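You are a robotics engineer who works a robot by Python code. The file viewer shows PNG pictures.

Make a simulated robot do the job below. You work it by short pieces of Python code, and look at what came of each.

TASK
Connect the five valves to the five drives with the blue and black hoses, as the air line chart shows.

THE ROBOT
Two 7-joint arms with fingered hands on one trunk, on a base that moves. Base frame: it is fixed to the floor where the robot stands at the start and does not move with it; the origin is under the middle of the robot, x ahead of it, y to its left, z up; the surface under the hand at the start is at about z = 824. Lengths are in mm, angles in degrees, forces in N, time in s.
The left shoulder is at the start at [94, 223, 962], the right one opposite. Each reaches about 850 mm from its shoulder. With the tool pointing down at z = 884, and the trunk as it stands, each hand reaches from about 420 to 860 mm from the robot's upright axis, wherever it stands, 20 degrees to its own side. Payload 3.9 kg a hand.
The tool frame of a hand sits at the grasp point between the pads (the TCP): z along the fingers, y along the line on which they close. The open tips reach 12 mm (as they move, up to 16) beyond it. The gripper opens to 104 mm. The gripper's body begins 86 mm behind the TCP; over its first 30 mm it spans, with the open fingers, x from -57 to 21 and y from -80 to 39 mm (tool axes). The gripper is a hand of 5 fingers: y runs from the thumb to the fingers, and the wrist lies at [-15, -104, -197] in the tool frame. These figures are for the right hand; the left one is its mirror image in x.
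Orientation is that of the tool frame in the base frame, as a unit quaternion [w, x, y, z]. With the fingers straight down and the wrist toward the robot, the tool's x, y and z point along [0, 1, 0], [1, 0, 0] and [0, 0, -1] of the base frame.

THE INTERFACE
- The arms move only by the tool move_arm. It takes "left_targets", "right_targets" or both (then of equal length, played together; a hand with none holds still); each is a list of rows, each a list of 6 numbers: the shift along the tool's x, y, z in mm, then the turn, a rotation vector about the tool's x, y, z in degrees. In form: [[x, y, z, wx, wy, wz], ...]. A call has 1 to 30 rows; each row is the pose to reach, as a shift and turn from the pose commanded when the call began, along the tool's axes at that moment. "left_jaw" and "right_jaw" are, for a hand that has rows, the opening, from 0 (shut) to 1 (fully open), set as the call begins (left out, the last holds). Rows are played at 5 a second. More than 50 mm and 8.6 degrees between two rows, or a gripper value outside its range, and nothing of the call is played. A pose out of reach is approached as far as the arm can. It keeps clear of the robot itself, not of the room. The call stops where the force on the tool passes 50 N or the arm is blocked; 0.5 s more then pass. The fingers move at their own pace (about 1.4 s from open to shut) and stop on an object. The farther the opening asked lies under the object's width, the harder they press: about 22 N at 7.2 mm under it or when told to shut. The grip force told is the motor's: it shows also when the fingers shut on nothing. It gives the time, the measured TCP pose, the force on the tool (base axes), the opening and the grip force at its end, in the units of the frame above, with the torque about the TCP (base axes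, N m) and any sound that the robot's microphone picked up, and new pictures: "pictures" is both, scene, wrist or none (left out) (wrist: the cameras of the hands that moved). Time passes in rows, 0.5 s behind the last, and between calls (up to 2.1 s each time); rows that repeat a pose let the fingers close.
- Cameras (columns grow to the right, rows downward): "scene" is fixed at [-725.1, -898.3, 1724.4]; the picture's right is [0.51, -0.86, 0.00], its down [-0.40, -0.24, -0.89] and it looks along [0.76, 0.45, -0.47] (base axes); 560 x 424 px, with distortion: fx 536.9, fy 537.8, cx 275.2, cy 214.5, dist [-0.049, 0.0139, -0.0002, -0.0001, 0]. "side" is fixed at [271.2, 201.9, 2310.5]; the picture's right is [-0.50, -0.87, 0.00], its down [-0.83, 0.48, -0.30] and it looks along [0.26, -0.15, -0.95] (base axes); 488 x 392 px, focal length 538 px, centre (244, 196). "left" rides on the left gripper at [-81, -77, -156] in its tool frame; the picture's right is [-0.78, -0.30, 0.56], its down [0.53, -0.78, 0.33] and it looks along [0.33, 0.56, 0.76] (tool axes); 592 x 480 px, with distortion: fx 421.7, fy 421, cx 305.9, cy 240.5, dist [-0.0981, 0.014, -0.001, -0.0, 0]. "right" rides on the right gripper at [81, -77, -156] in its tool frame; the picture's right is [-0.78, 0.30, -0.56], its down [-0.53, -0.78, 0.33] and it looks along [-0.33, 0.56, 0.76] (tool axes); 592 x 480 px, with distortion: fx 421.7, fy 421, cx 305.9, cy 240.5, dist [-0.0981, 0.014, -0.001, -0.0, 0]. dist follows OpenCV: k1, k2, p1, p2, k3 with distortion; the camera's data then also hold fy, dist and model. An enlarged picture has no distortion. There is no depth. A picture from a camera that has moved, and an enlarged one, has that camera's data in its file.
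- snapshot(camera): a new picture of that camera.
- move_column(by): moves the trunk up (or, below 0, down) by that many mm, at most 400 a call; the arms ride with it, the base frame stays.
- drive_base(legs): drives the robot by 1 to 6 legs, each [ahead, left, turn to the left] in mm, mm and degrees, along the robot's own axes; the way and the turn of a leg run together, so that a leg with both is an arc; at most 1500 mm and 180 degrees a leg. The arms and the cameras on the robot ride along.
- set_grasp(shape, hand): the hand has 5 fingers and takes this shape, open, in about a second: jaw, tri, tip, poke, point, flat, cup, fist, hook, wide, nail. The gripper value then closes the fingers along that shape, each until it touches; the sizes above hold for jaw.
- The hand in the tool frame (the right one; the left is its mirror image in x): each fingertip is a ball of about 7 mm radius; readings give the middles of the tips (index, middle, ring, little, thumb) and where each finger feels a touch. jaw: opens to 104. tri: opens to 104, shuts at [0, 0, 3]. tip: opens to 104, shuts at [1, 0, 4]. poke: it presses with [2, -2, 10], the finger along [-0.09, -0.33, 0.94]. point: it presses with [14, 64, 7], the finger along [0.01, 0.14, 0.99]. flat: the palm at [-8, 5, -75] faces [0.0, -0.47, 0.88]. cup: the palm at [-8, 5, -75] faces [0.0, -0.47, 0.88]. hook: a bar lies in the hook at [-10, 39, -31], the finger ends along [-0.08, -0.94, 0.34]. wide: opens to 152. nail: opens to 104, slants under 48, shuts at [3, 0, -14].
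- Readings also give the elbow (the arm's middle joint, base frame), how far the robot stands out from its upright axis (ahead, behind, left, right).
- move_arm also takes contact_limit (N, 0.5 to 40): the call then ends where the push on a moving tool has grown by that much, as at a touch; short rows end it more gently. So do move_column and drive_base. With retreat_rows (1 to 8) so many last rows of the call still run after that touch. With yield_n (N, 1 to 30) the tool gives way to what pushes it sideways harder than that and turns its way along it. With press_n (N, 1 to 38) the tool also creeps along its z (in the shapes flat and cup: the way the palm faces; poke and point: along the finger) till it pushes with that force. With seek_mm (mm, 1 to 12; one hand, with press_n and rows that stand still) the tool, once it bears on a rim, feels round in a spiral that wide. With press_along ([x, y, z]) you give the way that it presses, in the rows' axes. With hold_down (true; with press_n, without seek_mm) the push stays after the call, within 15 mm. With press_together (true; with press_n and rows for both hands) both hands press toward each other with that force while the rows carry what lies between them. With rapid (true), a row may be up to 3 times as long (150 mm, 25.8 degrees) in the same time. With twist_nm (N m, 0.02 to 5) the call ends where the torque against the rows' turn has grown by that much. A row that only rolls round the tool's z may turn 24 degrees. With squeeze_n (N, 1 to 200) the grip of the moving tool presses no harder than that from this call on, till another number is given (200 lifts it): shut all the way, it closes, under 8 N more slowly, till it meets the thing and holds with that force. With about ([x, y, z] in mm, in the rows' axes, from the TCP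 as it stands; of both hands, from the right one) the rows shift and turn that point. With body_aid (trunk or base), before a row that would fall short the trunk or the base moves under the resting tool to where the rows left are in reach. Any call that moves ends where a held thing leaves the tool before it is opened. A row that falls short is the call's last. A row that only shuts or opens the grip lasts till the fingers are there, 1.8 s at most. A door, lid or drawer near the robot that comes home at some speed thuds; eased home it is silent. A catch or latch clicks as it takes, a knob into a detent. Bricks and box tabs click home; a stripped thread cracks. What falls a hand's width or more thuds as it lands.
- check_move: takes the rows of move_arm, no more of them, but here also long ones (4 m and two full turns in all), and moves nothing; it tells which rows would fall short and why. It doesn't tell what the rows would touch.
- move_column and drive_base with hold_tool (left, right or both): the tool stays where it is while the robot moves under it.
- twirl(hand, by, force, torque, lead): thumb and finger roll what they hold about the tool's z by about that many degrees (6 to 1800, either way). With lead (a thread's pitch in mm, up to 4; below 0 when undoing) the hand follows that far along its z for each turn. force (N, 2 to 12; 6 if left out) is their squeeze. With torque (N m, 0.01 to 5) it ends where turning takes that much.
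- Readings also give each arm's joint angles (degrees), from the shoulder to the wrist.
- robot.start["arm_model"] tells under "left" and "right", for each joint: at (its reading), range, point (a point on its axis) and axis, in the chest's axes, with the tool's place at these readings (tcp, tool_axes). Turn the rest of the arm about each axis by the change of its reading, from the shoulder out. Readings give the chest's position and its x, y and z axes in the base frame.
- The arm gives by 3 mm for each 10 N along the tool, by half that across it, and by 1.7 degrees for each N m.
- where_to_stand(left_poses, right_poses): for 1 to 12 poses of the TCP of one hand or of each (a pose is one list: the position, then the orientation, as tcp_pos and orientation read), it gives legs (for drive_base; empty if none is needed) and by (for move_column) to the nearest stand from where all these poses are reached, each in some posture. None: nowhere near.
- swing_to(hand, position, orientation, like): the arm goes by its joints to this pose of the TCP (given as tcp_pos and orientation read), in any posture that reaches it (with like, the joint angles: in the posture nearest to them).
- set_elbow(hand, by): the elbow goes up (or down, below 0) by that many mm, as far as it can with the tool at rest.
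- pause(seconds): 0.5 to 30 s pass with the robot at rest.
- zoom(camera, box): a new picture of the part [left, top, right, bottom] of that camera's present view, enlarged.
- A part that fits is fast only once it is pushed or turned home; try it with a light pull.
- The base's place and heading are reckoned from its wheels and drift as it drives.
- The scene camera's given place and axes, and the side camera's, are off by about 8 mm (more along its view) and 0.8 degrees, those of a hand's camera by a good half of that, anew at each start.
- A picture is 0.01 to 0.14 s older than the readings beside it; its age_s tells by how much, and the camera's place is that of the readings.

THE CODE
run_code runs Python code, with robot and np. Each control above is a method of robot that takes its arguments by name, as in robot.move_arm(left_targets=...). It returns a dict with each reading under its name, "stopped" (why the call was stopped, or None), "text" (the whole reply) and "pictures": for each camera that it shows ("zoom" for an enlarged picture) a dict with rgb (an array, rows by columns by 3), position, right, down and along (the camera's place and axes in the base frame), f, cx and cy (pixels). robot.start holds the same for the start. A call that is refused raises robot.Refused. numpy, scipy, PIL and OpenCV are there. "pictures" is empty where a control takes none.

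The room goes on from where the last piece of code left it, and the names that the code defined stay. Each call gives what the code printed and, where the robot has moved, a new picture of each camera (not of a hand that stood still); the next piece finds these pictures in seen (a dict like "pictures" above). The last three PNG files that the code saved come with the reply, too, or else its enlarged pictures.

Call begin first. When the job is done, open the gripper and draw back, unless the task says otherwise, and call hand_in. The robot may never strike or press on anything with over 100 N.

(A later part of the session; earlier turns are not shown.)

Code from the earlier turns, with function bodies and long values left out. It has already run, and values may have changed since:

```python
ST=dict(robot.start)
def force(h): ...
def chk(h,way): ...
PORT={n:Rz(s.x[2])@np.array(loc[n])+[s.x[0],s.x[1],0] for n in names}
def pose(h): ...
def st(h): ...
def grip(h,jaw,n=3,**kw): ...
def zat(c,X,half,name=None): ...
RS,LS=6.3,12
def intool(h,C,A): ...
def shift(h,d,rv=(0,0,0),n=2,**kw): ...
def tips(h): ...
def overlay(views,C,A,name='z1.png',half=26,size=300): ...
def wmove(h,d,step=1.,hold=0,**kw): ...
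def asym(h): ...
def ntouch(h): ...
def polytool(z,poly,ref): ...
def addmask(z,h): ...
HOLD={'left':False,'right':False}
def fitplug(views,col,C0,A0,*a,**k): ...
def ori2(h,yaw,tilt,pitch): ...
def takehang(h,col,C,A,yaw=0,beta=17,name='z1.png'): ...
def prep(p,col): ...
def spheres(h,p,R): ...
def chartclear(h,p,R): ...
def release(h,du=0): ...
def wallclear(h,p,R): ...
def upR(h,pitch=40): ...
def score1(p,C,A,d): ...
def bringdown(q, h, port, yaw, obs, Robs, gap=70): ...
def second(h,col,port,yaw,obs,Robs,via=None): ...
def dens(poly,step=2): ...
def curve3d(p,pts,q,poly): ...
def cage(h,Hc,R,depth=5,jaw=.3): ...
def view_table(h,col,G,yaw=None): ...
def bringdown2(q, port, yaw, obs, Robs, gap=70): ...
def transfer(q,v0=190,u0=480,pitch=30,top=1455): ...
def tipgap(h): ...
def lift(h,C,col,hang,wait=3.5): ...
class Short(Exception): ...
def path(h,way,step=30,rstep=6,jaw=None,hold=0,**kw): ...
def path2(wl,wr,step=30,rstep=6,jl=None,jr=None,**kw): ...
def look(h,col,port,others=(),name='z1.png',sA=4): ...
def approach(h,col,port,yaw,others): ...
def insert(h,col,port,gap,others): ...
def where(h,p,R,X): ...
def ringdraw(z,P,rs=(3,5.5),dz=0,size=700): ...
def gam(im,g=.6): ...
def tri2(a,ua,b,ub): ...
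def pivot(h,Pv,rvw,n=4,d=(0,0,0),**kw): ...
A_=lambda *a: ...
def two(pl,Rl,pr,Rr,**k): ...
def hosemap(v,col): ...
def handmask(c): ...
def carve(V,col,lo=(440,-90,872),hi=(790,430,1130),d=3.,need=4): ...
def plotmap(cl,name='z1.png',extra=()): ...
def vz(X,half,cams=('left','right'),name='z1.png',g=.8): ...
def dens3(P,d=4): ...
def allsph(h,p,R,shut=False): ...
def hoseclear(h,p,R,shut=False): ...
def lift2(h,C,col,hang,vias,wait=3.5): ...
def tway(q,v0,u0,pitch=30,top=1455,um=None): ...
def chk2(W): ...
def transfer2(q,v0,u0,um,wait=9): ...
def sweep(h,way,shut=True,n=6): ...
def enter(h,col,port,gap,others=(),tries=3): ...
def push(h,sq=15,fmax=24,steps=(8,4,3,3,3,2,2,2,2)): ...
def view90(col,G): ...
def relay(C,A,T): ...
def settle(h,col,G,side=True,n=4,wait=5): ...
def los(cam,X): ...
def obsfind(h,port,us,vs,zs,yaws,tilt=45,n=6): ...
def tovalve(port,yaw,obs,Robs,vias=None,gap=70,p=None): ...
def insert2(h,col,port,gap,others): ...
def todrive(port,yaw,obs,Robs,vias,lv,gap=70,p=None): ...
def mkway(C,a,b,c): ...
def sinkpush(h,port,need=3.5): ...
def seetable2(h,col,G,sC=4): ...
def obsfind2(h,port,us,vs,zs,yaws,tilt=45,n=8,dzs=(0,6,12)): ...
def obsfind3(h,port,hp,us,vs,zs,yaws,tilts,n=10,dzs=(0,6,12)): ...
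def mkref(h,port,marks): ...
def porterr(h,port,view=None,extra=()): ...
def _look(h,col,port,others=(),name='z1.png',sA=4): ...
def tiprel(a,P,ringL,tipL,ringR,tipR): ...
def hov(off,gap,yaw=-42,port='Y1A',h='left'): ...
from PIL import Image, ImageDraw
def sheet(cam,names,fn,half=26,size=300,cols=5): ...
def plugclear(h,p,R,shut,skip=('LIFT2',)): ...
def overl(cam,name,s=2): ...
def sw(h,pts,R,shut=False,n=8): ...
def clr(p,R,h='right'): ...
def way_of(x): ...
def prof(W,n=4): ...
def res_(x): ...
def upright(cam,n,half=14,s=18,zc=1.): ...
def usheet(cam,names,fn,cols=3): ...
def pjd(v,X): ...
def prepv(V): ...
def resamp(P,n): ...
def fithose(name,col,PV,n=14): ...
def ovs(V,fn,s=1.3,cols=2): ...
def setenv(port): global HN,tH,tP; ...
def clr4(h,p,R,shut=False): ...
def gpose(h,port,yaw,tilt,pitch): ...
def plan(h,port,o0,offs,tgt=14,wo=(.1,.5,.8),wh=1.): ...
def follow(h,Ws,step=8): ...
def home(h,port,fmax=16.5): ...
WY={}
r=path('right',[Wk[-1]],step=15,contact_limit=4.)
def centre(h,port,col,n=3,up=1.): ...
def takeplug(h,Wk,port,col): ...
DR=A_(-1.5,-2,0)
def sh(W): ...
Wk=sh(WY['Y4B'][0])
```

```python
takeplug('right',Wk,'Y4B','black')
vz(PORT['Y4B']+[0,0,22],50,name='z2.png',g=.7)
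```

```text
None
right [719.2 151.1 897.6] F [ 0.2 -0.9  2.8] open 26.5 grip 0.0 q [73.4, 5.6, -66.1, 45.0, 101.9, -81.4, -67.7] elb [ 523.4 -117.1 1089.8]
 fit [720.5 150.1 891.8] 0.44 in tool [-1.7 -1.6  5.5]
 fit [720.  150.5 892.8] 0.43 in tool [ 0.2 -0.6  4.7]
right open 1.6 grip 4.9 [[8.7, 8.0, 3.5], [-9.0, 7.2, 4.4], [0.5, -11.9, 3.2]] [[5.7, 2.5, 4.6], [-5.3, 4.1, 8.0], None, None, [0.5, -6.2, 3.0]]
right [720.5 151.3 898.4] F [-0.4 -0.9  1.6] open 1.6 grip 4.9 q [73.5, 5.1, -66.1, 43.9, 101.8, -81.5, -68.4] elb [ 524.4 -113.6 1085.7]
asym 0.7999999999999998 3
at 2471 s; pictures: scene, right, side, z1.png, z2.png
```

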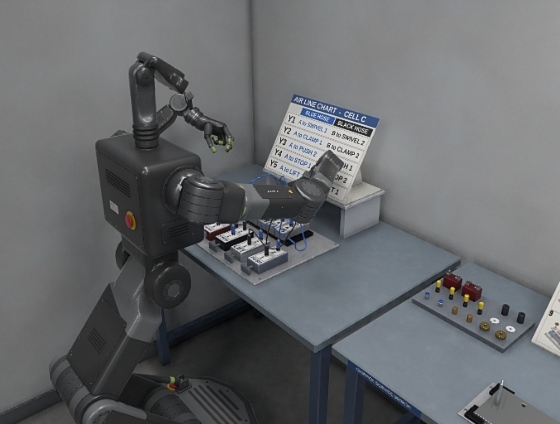

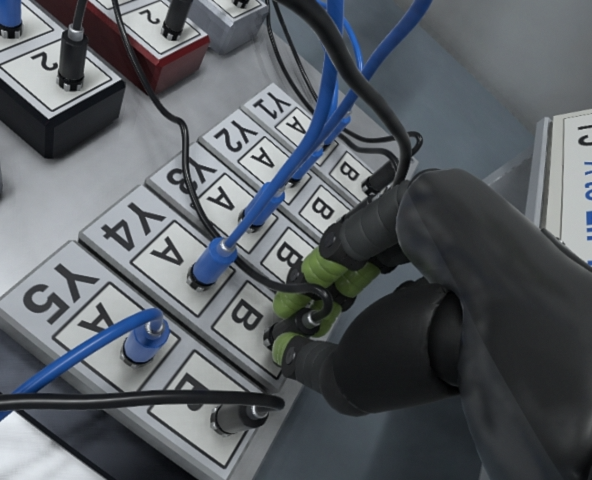

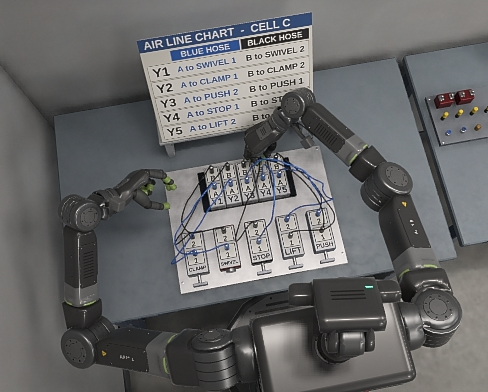

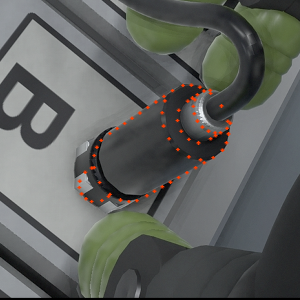

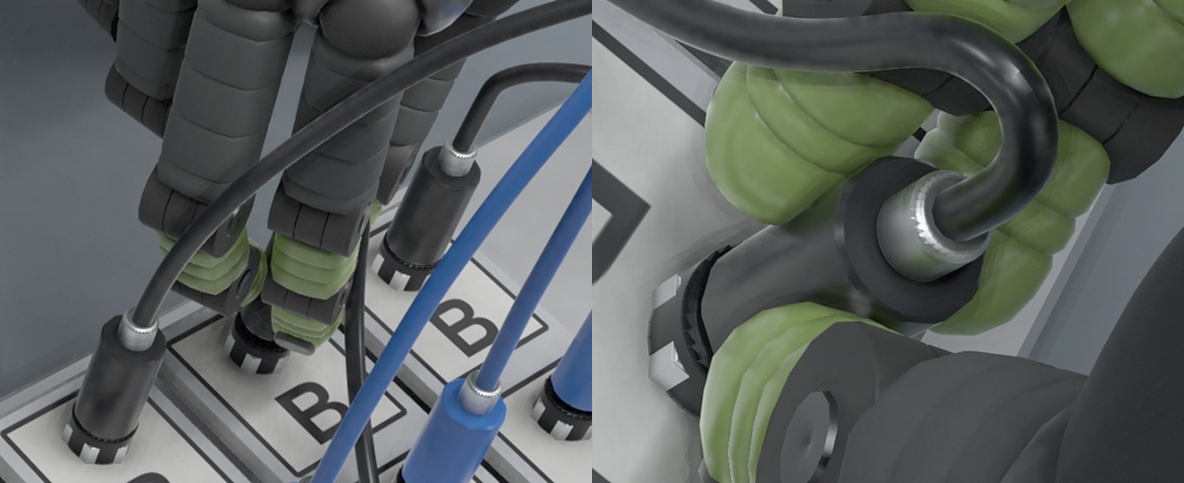

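```python
def home(h,port,fmax=16.5,jaw=.22):
    push(h,fmax=fmax,steps=(4,3,2,2,2,2,2,2));tips(h)
    F=force(h)[2];wmove(h,[0,0,max(0,(F-4)*.55)],1.5);st(h)
    grip(h,jaw,n=4);HOLD[h]=False;st(h)
home('right','Y4B',fmax=17.5)
vz(PORT['Y4B']+[0,0,8],26,name='z1.png',g=.6)
print(follow('right',Wk[1:3],step=5))
vz(PORT['Y4B']+[-20,0,30],70,name='z2.png',g=.7)
```

```text
push 4 went 2.2 F [-1.2 -1.3  4.4] grip 15.2 2.1 [] 
   push 7 went 2.1 F [-0.6 -1.4  9.9] grip 15.3 2.3 [] 
   push 9 went 2.3 F [-0.  -1.4  9.6] grip 14.8 2.3 [] 
   push 11 went 4.3 F [-0.7 -2.7 12.2] grip 15.2 2.3 [] 
   push 13 went 4.4 F [ 0.7 -2.1 15.2] grip 15.0 2.4 [] 
   push 15 went 4.7 F [ 0.2 -3.1 16.7] grip 14.8 2.4 [] 
   push 17 went 6.0 F [-0.1 -1.  19.2] grip 15.0 3.0 [] 
right open 3.0 grip 15.0 [[8.0, 5.1, 3.1], [-11.6, 6.5, 3.9], [0.5, -8.5, 2.1]] [[5.5, 4.0, 2.6], [-6.4, 3.7, 6.6], None, None, [0.0, -3.9, 2.2]]
right [721.5 149.6 893.5] F [1.2 0.6 7.2] open 2.6 grip 15.1 q [72.9, 5.4, -65.6, 44.0, 101.4, -81.3, -69.0] elb [ 518.6 -115.  1085.9]
right [721.1 150.9 893.7] F [-0.5 -0.3 -0.6] open 23.3 grip 0.1 q [73.0, 5.3, -65.5, 44.0, 101.4, -81.4, -68.9] elb [ 518.6 -115.  1085.9]
right [738.  139.  955.6] F [-0.3  0.4  1. ] open 24.8 grip 0.0 q [79.0, 3.5, -61.8, 36.7, 103.6, -88.4, -67.9] elb [ 531.1 -106.2 1120.8]
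True
at 2486 s; pictures: scene, right, side, z1.png, z2.png
```

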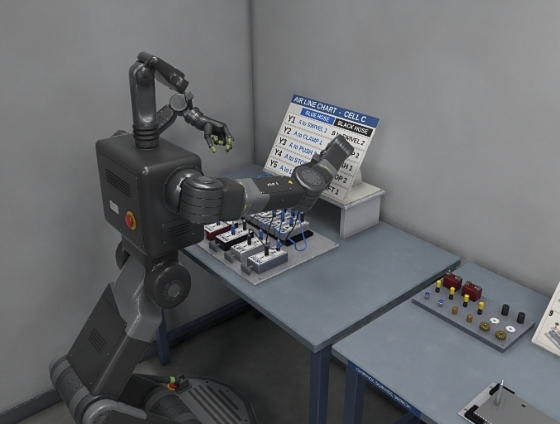

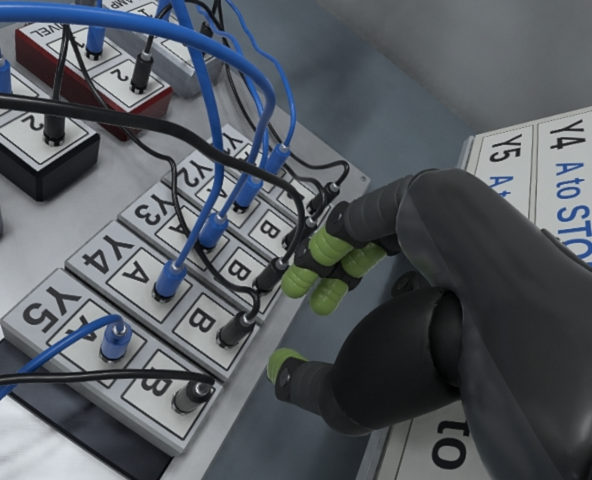

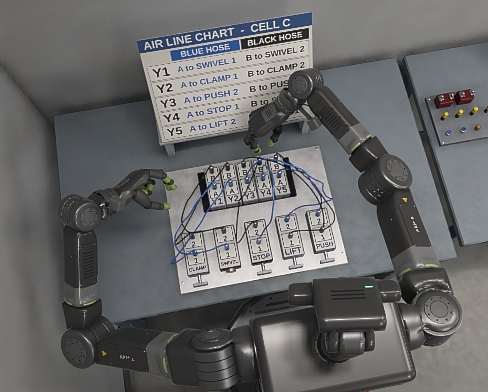

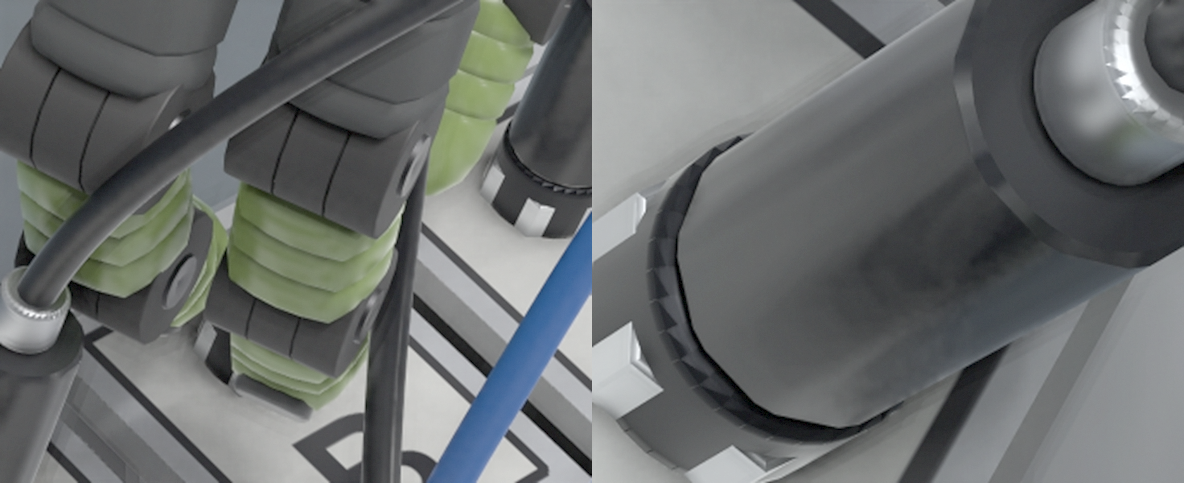

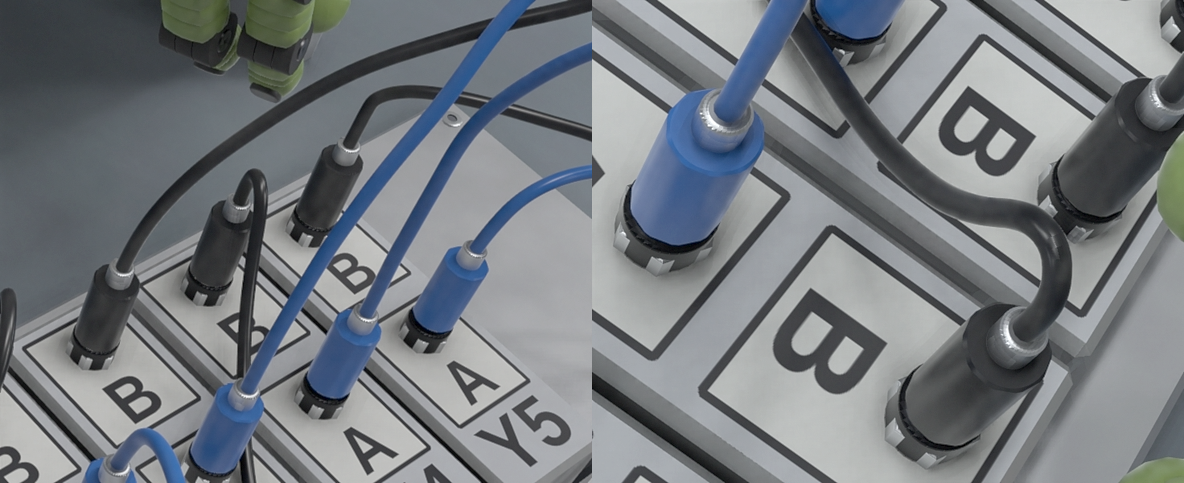

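```python
DR=A_(-.5,-2,0)
Wa=sh(WY['Y4A'][0])
wy=[Wk[3],(A_(710,70,995),ori2('right',78,15,-5)),Wa[3]]
print(chk('right',wy+Wa[2::-1])[:200]);print(sweep('right',wy,False),[round(chartclear('right',*w)) for w in wy+Wa[:3]])
grip('right',.25,n=2)
ok=follow('right',wy,step=8);print(ok)
if ok: print(follow('right',[Wa[2]],step=5))
vz(PORT['Y4A']+[0,0,70],110,name='z2.png',g=.7)
```

```text
every row is in reach
right fingertips at the last pose, as now bent (base frame): [[691.0, -66.0, 892.0], [702.0, -78.0, 886.0], [714.0, -116.0, 939.0], [722.0, -126.0, 941.0], [669.0, -99.0, 895.0]]
{'PUSH1': (16, 13), 'LIFT1': (24, 11)} [49, 53, 47, 22, 34, 45]
right [693.4  88.4 980.3] F [-0.3  0.5 -0.3] open 27.4 grip 0.1 q [79.7, 20.5, -68.2, 70.6, 95.2, -83.1, -10.0] elb [ 516.7 -201.7 1120.5]
True
right [682.2 141.9 954.9] F [ 0.1 -0.5  0.5] open 27.4 grip 0.0 q [78.0, 15.1, -70.8, 70.1, 92.5, -78.0, -7.9] elb [ 518.5 -172.6 1112.7]
True
at 2495 s; pictures: scene, right, side, z2.png
```

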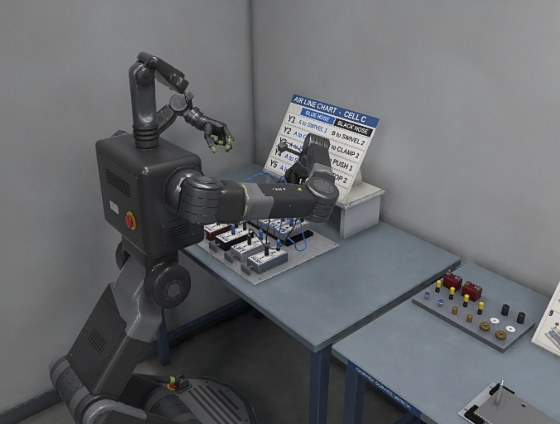

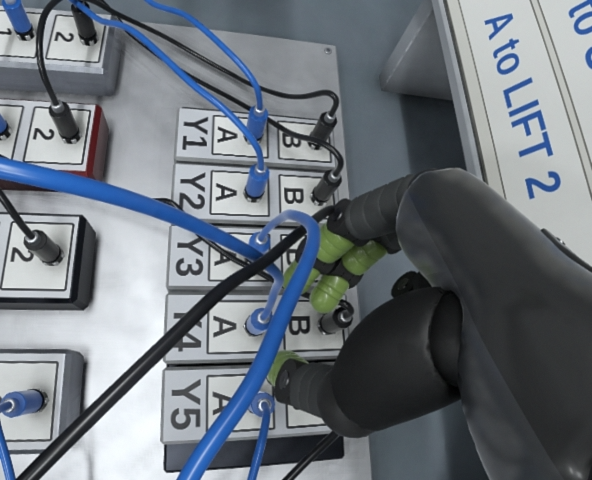

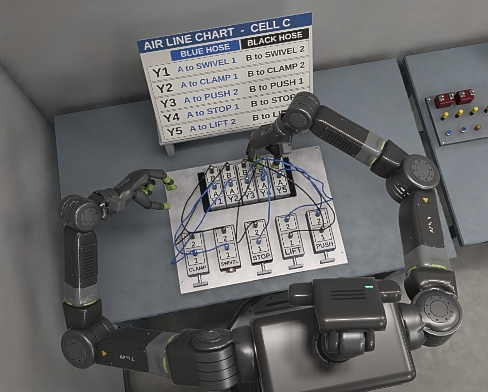

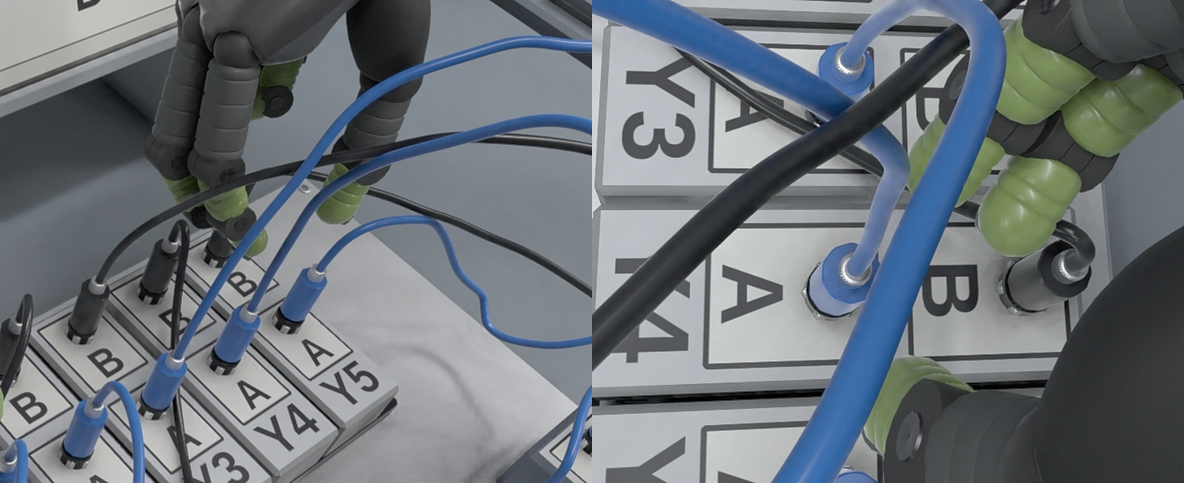

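```python
print(follow('right',[Wa[1]],step=4))
vz(PORT['Y4A']+[0,0,45],75,name='z2.png',g=.7)
```

```text
right [676.8 147.8 924. ] F [-0.6  0.3 -0.2] open 27.4 grip 0.0 q [72.8, 16.6, -69.8, 71.9, 92.1, -73.0, -7.2] elb [ 514.9 -181.2 1085.8]
True
at 2498 s; pictures: scene, right, side, z2.png
```

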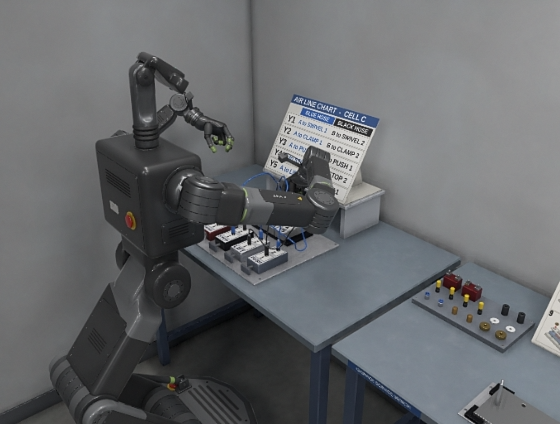

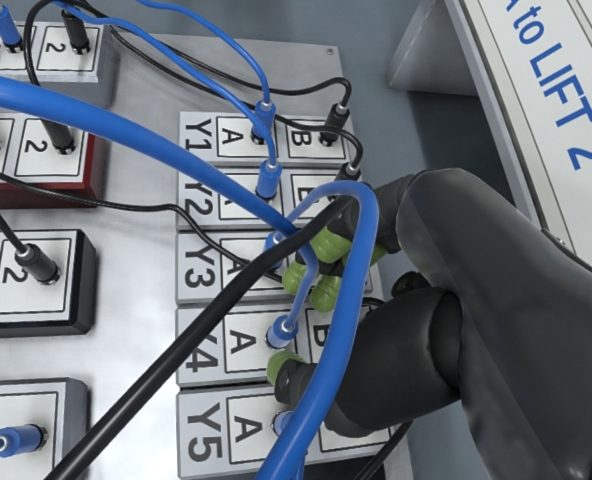

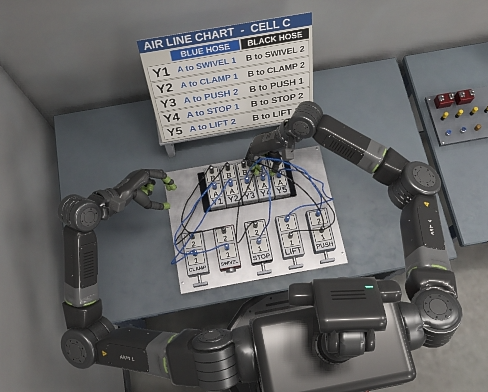

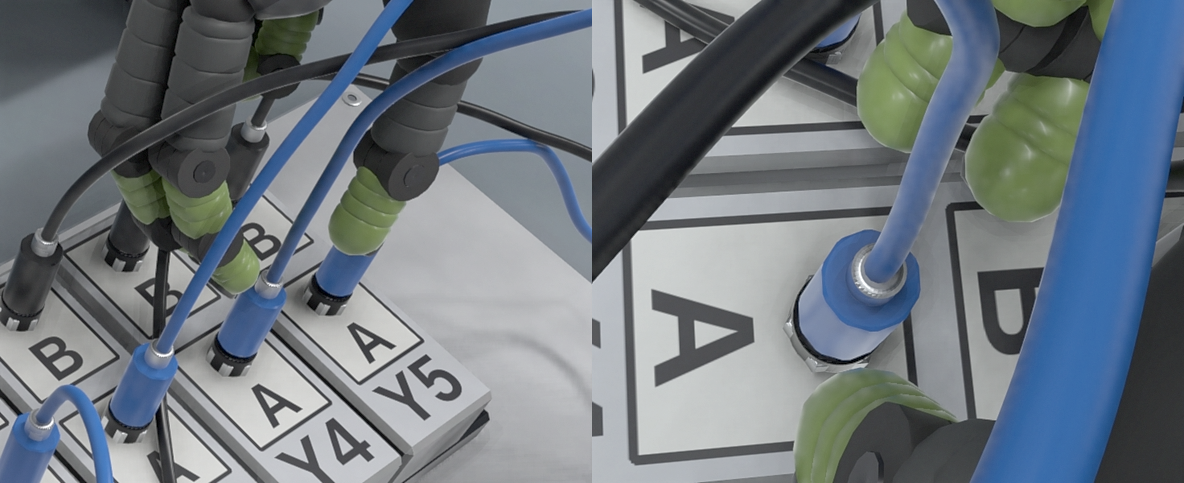

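```python
takeplug('right',Wa,'Y4A','blue')
vz(PORT['Y4A']+[0,0,18],42,name='z2.png',g=.7)
```

```text
STOPPED stopped in row 7 (right hand): the force on the tool changed by as muc
stopped in row 7 (right hand): the force on the tool changed by as much as was asked; the commanded pose now lies on the row's line, as far along as the tool got
right [674.1 149.9 909.6] F [-0.2  0.5  1.6] open 27.6 grip 0.1 q [71.3, 16.5, -70.1, 72.2, 90.7, -71.5, -7.1] elb [ 509.8 -179.9 1078.4]
at 2500 s; pictures: scene, right, side, z2.png
```

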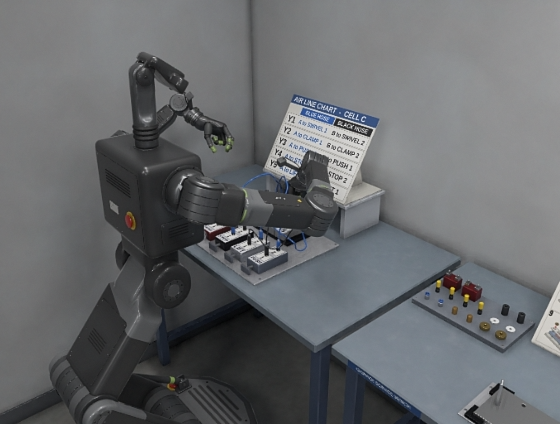

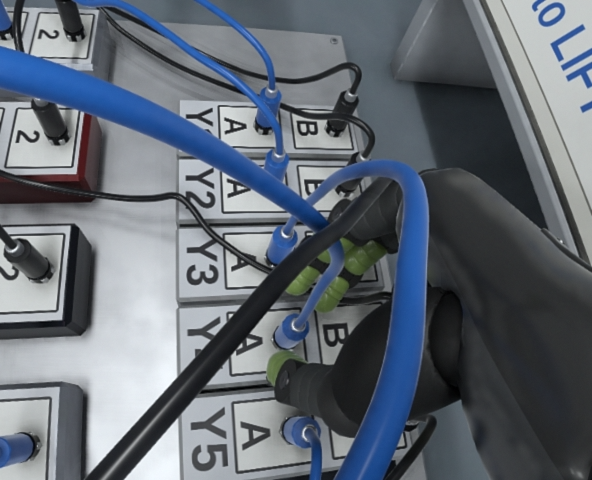

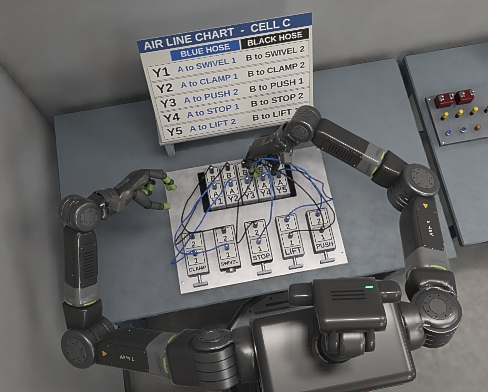

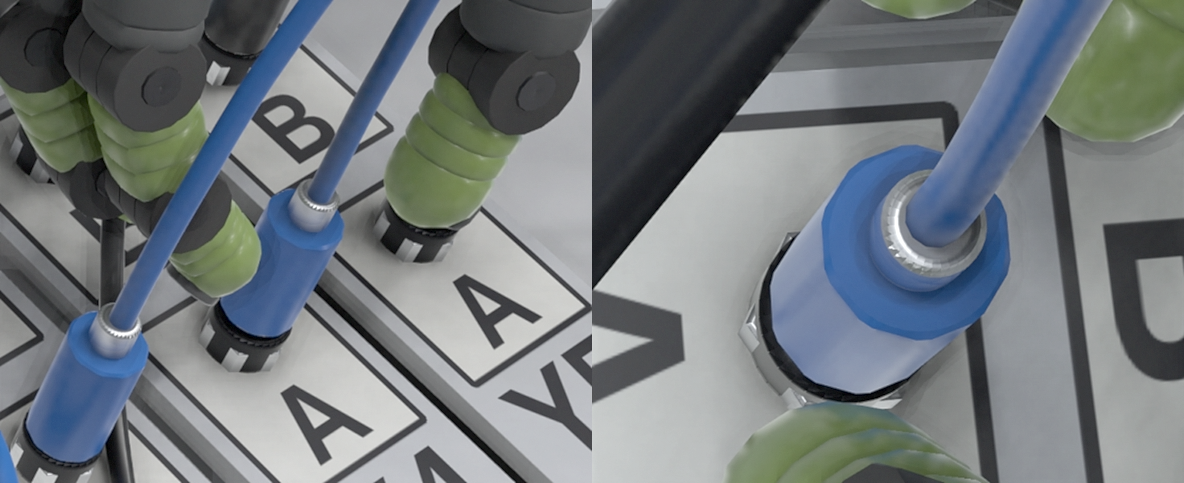

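```python
tips('right');p,R=pose('right');print(hoseclear('right',p,R),plugclear('right',p,R,False,skip=('Y4A',)))
print([l for l in r['text'].split('\n') if 'touch' in l or 'torque' in l]);print(ST['right_ft_torque'],ST['right_force'])
vz(A_(695,140,940),75,name='z1.png',g=.6)
z=zat('scene',A_(690,130,950),110);z=zat('left',A_(692,168,905),35);Image.fromarray(gam(z['rgb'])).save('z2.png') if isinstance(gam(z['rgb']),np.ndarray) else gam(z['rgb']).save('z2.png')
```

```text
right open 27.6 grip 0.1 [[9.4, 20.5, 3.2], [-7.9, 20.7, 3.5], [0.1, -19.7, 2.2]] None
{'STOP1': (8, 10), 'PUSH1': (-10, 17), 'LIFT2': (10, 15), 'STOP2': (0, 14), 'PUSH2': (10, 13)} (13, 'Y3A', 10)
['left_ft_torque: [0.01, 0.03, 0.0]', 'right_ft_torque: [0.01, 0.01, 0.01]']
[0.02, -0.07, 0.01] [0.0, 0.5, 1.6]
at 2500 s; pictures: z1.png, z2.png
```

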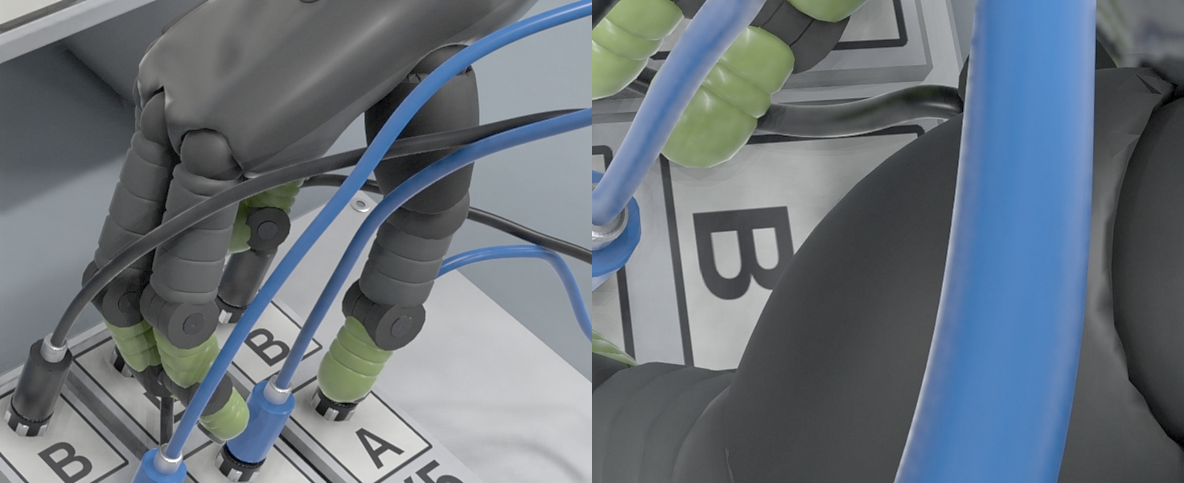

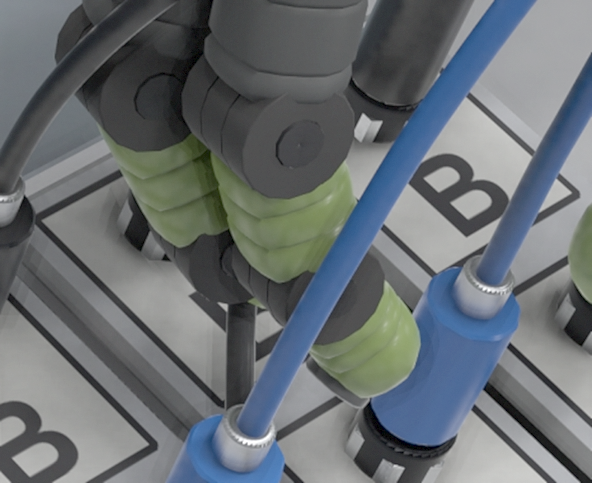

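```python
setenv('Y4A')
for yaw in (55,63,72,80,90):
  for tilt in (10,15,20):
    for pitch in (-9,0):
        p_,R_=gpose('right','Y4A',yaw,tilt,pitch);p_=p_+[0,0,2];a,b,c,i=clr4('right',p_,R_,False)
        print(yaw,tilt,pitch,{k:v for k,v in hoseclear('right',p_,R_,False).items() if v[0]<6},'plug',round(b.min()),int(b.argmin()))
```

```text
55 10 -9 {'STOP1': (-12, 8), 'PUSH1': (-22, 20), 'STOP2': (-5, 14), 'PUSH2': (1, 20)} plug 9 13
55 10 0 {'STOP1': (-3, 20), 'PUSH1': (-20, 20), 'STOP2': (-3, 14), 'PUSH2': (1, 21)} plug 10 15
55 15 -9 {'STOP1': (-4, 8), 'PUSH1': (-14, 20), 'STOP2': (-7, 14)} plug 9 14
55 15 0 {'STOP1': (4, 20), 'PUSH1': (-11, 20), 'LIFT2': (5, 16), 'STOP2': (-5, 14)} plug 8 15
55 20 -9 {'STOP1': (3, 8), 'PUSH1': (-9, 17), 'STOP2': (-7, 14)} plug 7 14
55 20 0 {'PUSH1': (-7, 17), 'LIFT2': (1, 16), 'STOP2': (-7, 14), 'PUSH2': (1, 8)} plug 6 15
63 10 -9 {'STOP1': (-9, 8), 'PUSH1': (-20, 20), 'STOP2': (-1, 14), 'PUSH2': (0, 20)} plug 5 13
63 10 0 {'STOP1': (-2, 20), 'PUSH1': (-19, 20), 'LIFT2': (4, 16), 'STOP2': (0, 11), 'PUSH2': (2, 0)} plug 7 15
63 15 -9 {'STOP1': (0, 8), 'PUSH1': (-13, 20), 'STOP2': (-3, 14)} plug 7 13
63 15 0 {'STOP1': (5, 20), 'PUSH1': (-10, 20), 'LIFT2': (1, 16), 'STOP2': (-2, 14), 'PUSH2': (4, 8)} plug 5 15
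63 20 -9 {'PUSH1': (-11, 17), 'STOP2': (-4, 14)} plug 9 13
63 20 0 {'PUSH1': (-9, 17), 'LIFT2': (-1, 16), 'STOP2': (-4, 14), 'PUSH2': (-3, 8)} plug 4 15
72 10 -9 {'STOP1': (-5, 20), 'PUSH1': (-19, 20), 'STOP2': (-1, 11), 'PUSH2': (0, 20)} plug 2 13
72 10 0 {'STOP1': (-1, 20), 'PUSH1': (-17, 20), 'LIFT2': (1, 16), 'STOP2': (-2, 11), 'PUSH2': (-1, 0)} plug 5 15
72 15 -9 {'STOP1': (3, 20), 'PUSH1': (-12, 18), 'STOP2': (0, 11), 'PUSH2': (4, 4)} plug 3 13
72 15 0 {'PUSH1': (-8, 18), 'LIFT2': (0, 16), 'STOP2': (-2, 11), 'PUSH2': (-4, 8)} plug 4 15
72 20 -9 {'PUSH1': (-7, 18), 'STOP2': (-1, 14), 'PUSH2': (3, 8)} plug 5 13
72 20 0 {'PUSH1': (-6, 17), 'LIFT2': (-1, 16), 'STOP2': (-1, 11), 'PUSH2': (-6, 8)} plug 2 15
80 10 -9 {'STOP1': (-4, 20), 'PUSH1': (-18, 20), 'STOP2': (-2, 11), 'PUSH2': (-5, 4)} plug 0 13
80 10 0 {'STOP1': (0, 20), 'PUSH1': (-15, 20), 'LIFT2': (1, 16), 'STOP2': (-2, 11), 'PUSH2': (-5, 4)} plug 4 15
80 15 -9 {'STOP1': (4, 20), 'PUSH1': (-12, 20), 'STOP2': (-2, 11), 'PUSH2': (-1, 4)} plug 1 13
80 15 0 {'PUSH1': (-11, 18), 'LIFT2': (1, 16), 'STOP2': (-2, 11), 'PUSH2': (-8, 8)} plug 3 15
80 20 -9 {'PUSH1': (-12, 18), 'STOP2': (-1, 11), 'PUSH2': (2, 4)} plug 2 13
80 20 0 {'PUSH1': (-11, 18), 'LIFT2': (1, 15), 'STOP2': (-2, 11), 'PUSH2': (-2, 8)} plug 3 15
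90 10 -9 {'STOP1': (-3, 20), 'PUSH1': (-20, 23), 'STOP2': (-2, 11), 'PUSH2': (-10, 4)} plug 1 13
90 10 0 {'STOP1': (2, 20), 'PUSH1': (-15, 23), 'LIFT2': (3, 15), 'STOP2': (-1, 11), 'PUSH2': (-11, 17)} plug 5 15
90 15 -9 {'STOP1': (5, 20), 'PUSH1': (-14, 23), 'STOP2': (-1, 11), 'PUSH2': (-8, 4)} plug 1 13
90 15 0 {'PUSH1': (-8, 23), 'LIFT2': (4, 15), 'STOP2': (-2, 11), 'PUSH2': (-8, 4)} plug 5 15
90 20 -9 {'PUSH1': (-8, 2), 'STOP2': (-1, 11), 'PUSH2': (-5, 4)} plug 1 13
90 20 0 {'PUSH1': (-8, 18), 'LIFT2': (5, 15), 'LIFT1': (5, 9), 'STOP2': (-2, 11), 'PUSH2': (-4, 4)} plug 5 15
at 2500 s; pictures: none, as the robot has not moved
```

```python
p_,R_=gpose('right','Y4A',70,17,-4);p_=p_+A_(-.5,-1,0)
r=path('right',[(p_+[0,0,14],R_)],step=3,rstep=2,contact_limit=4.);st('right')
z=zat('right',PORT['Y4A']+[0,0,13],70);Cm,Am,s=fitplug([z],'blue',PORT['Y4A']+[0,0,13.5],np.array([0,0,-1.]),2.5,1,n=500);print(Cm,s,intool('right',Cm,Am))
grip('right',.2,n=3)
r=path('right',[(p_+[0,0,3],R_)],step=2,rstep=2,contact_limit=4.);st('right');tips('right')
z=zat('right',PORT['Y4A']+[0,0,13],70);Cm,Am,s=fitplug([z],'blue',PORT['Y4A']+[0,0,13.5],np.array([0,0,-1.]),2.5,1,n=500);print(Cm,s,intool('right',Cm,Am));overlay([z],Cm,Am)
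vz(PORT['Y4A']+[0,0,18],42,name='z2.png',g=.7)
```

```text
right [674.5 151.5 909.8] F [ 0.4 -0.4  0.5] open 27.6 grip 0.0 q [70.2, 17.4, -68.9, 74.1, 90.9, -70.2, -15.0] elb [ 506.6 -185.3 1071.9]
[672.5 150.3 892.8] 0.38 (array([-3.7, -0.6, 16.8]), array([-0.3,  0.1,  1. ]))
STOPPED stopped in row 6 (right hand): the force on the tool changed by as muc
right [673.7 151.  904.3] F [-1.5  0.9  2.2] open 21.1 grip 0.0 q [69.5, 17.5, -68.9, 74.1, 90.3, -69.5, -15.7] elb [ 507.3 -183.1 1068.6]
right open 21.1 grip 0.0 [[8.5, 16.9, 3.9], [-8.5, 17.2, 3.8], [-0.5, -17.7, 3.0]] None
[672.1 151.2 892.3] 0.39 (array([-1.9,  0.5, 11.9]), array([-0.3,  0. ,  1. ]))
at 2504 s; pictures: scene, right, side, z1.png, z2.png
```

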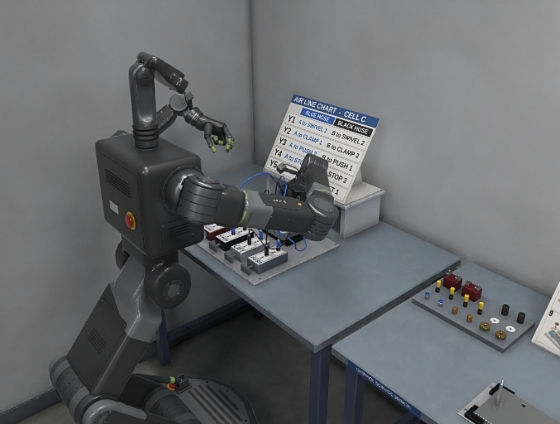

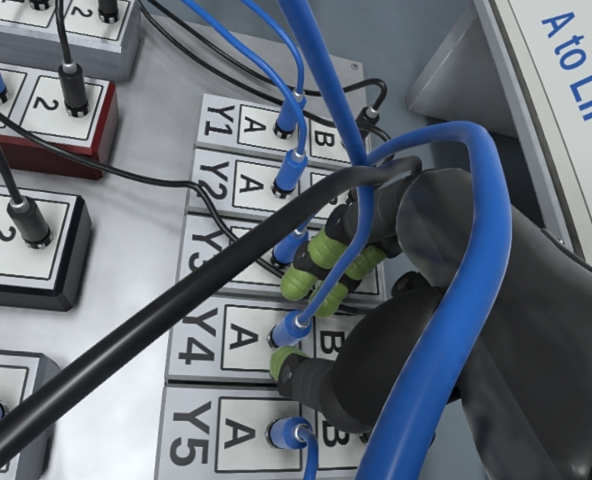

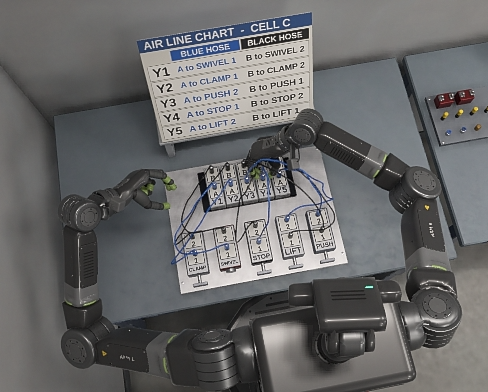

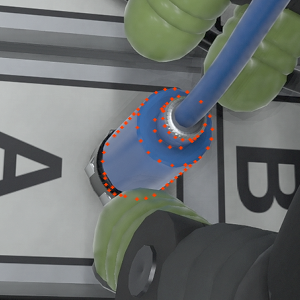

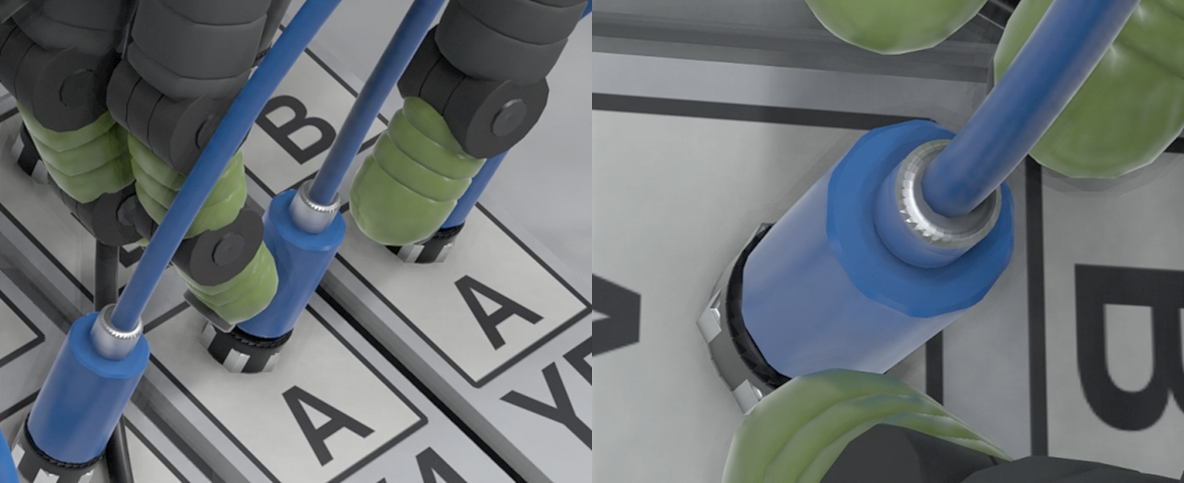

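```python
grip('right',.13,n=3);tips('right');st('right')
r=wmove('right',[0,0,-5],1,contact_limit=5.);print(r['stopped']);st('right')
grip('right',0,n=5,squeeze_n=7);HOLD['right']=True;tips('right');st('right');print(asym('right'),ntouch('right'))
vz(PORT['Y4A']+[0,0,16],36,name='z2.png',g=.7)
```

```text
right open 13.2 grip 0.2 [[8.8, 13.6, 3.4], [-9.2, 13.3, 3.8], [-0.6, -16.1, 2.8]] None
right [673.8 150.9 904.4] F [-0.7  0.9  3. ] open 13.2 grip 0.2 q [69.5, 17.6, -68.9, 74.1, 90.4, -69.5, -15.7] elb [ 507.3 -183.1 1068.6]
None
right [672.1 152.5 901.2] F [-1.5  1.4  5. ] open 12.3 grip 0.1 q [69.1, 17.5, -69.0, 74.2, 90.1, -69.2, -16.0] elb [ 504.6 -188.2 1066.8]
right open 0.0 grip 6.5 [[9.2, 6.9, 4.4], [-7.7, 10.4, 4.9], [-0.3, -10.4, 3.9]] [[4.6, 4.6, 3.4], [-3.9, 7.1, 10.8], None, None, [-0.4, -5.5, 3.7]]
right [674.7 150.6 901.1] F [0.6 1.5 4.2] open 0.0 grip 6.5 q [69.1, 17.5, -69.0, 74.0, 90.1, -69.2, -16.0] elb [ 504.6 -188.2 1066.8]
-3.5 3
at 2509 s; pictures: scene, right, side, z2.png
```

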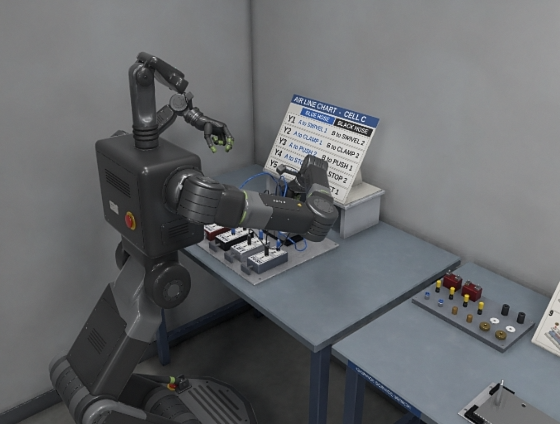

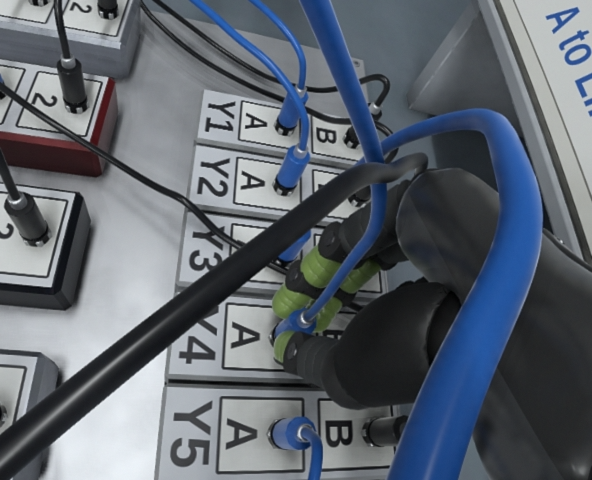

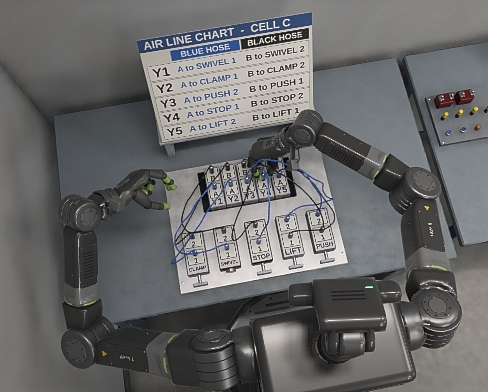

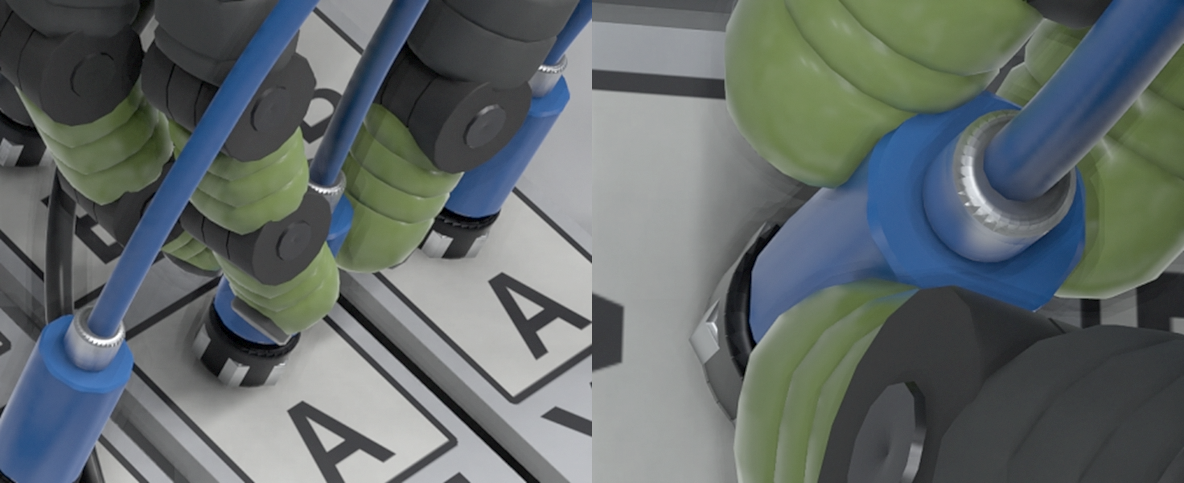

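```python
push('right',fmax=18,steps=(3,2,2,2,2,2,2));tips('right');print(ST['right_ft_torque'])
vz(PORT['Y4A']+[0,0,10],30,name='z2.png',g=.7)
Image.fromarray(upright('left','Y4A')).save('z1.png')
```

```text
push 3 went 0.1 F [0.2 0.9 7.1] grip 14.6 0.9 [] 
   push 5 went 1.2 F [-0.4  0.1 10.7] grip 15.2 0.9 [] 
   push 7 went 1.6 F [-1.3 -0.2 13.4] grip 14.8 0.6 [] 
   push 9 went 3.3 F [-1.6 -1.8 15.3] grip 15.4 0.7 [] 
   push 11 went 3.4 F [-1.6 -2.  17.2] grip 15.6 1.1 [] 
   push 13 went 3.7 F [-2.2 -2.3 19.9] grip 14.6 1.1 [] 
right open 1.1 grip 14.6 [[9.2, 6.9, 4.4], [-8.7, 9.5, 4.9], [-0.3, -10.1, 2.7]] [[6.1, 4.2, 3.4], [-4.5, 6.2, 10.4], None, None, [1.1, -5.0, 4.0]]
[-0.06, -0.13, 0.04]
at 2514 s; pictures: scene, side, z2.png, z1.png
```

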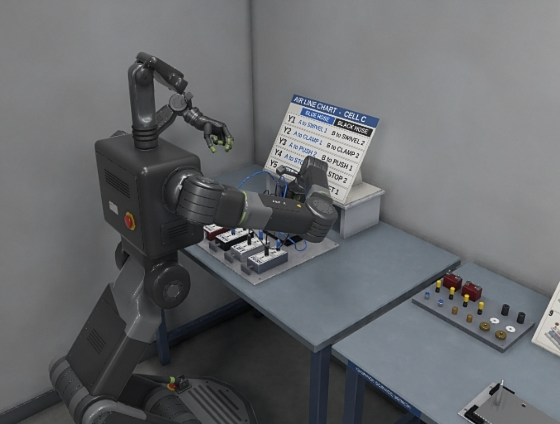

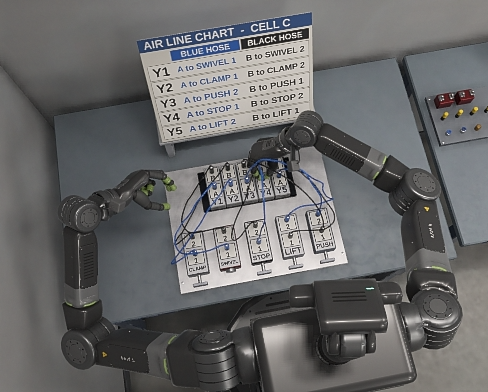

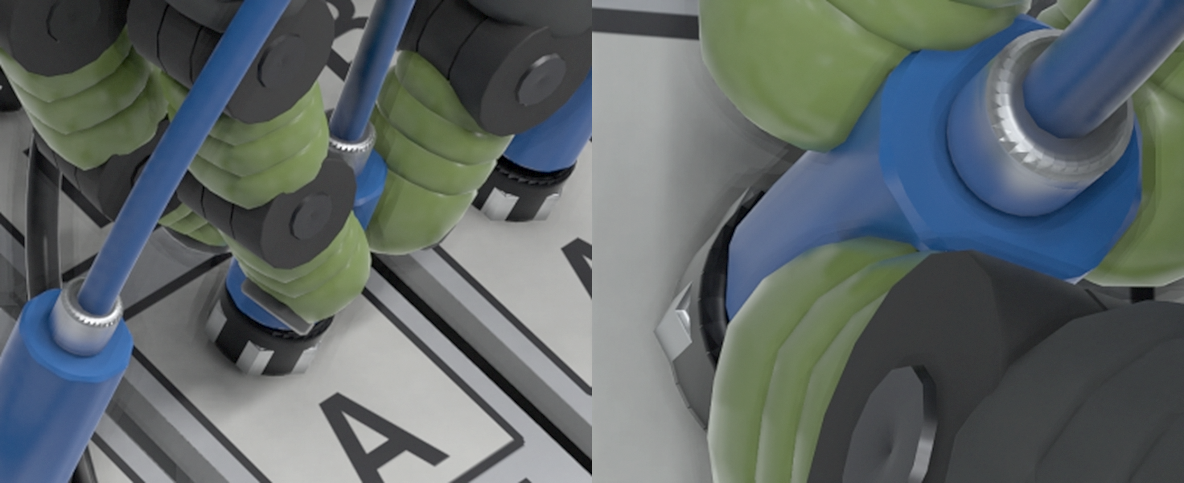

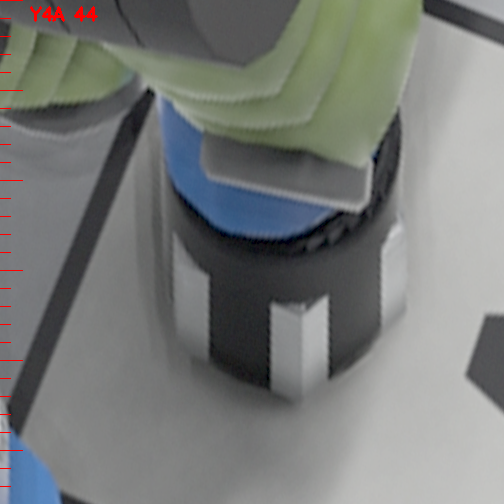

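```python
wmove('right',[0,0,6],1.5);st('right')
grip('right',.17,n=4);HOLD['right']=False;st('right');tips('right')
r=path('right',[(p_+[0,0,14],R_)],step=3,rstep=2,contact_limit=6.);st('right')
grip('right',.23,n=2)
print(follow('right',Wa[1:3],step=4))
vz(PORT['Y4A']+[0,0,60],100,name='z2.png',g=.7)
```

```text
right [673.9 150.4 896.6] F [ 0.8  1.1 13.5] open 1.1 grip 14.9 q [68.6, 17.6, -68.8, 74.0, 89.8, -68.8, -16.4] elb [ 503.1 -184.3 1063.3]
right [674.7 151.7 901. ] F [-1.   0.5  3.9] open 18.4 grip 0.0 q [68.8, 17.7, -68.7, 74.6, 89.5, -68.8, -16.1] elb [ 502.8 -186.3 1065.1]
right open 18.4 grip 0.0 [[9.1, 16.0, 4.5], [-9.5, 16.4, 4.1], [0.1, -16.9, 2.9]] None
right [671.3 150.7 901.2] F [-1.5  0.6  2.8] open 18.4 grip 0.1 q [69.0, 17.2, -68.5, 73.5, 90.5, -70.3, -15.9] elb [ 502.8 -184.5 1066.9]
right [684.8 141.2 956.1] F [ 0.1 -0.3  1.3] open 24.2 grip 0.0 q [76.7, 14.6, -68.4, 69.7, 91.1, -79.6, -8.7] elb [ 521.4 -166.3 1106.3]
True
at 2524 s; pictures: scene, right, side, z2.png
```

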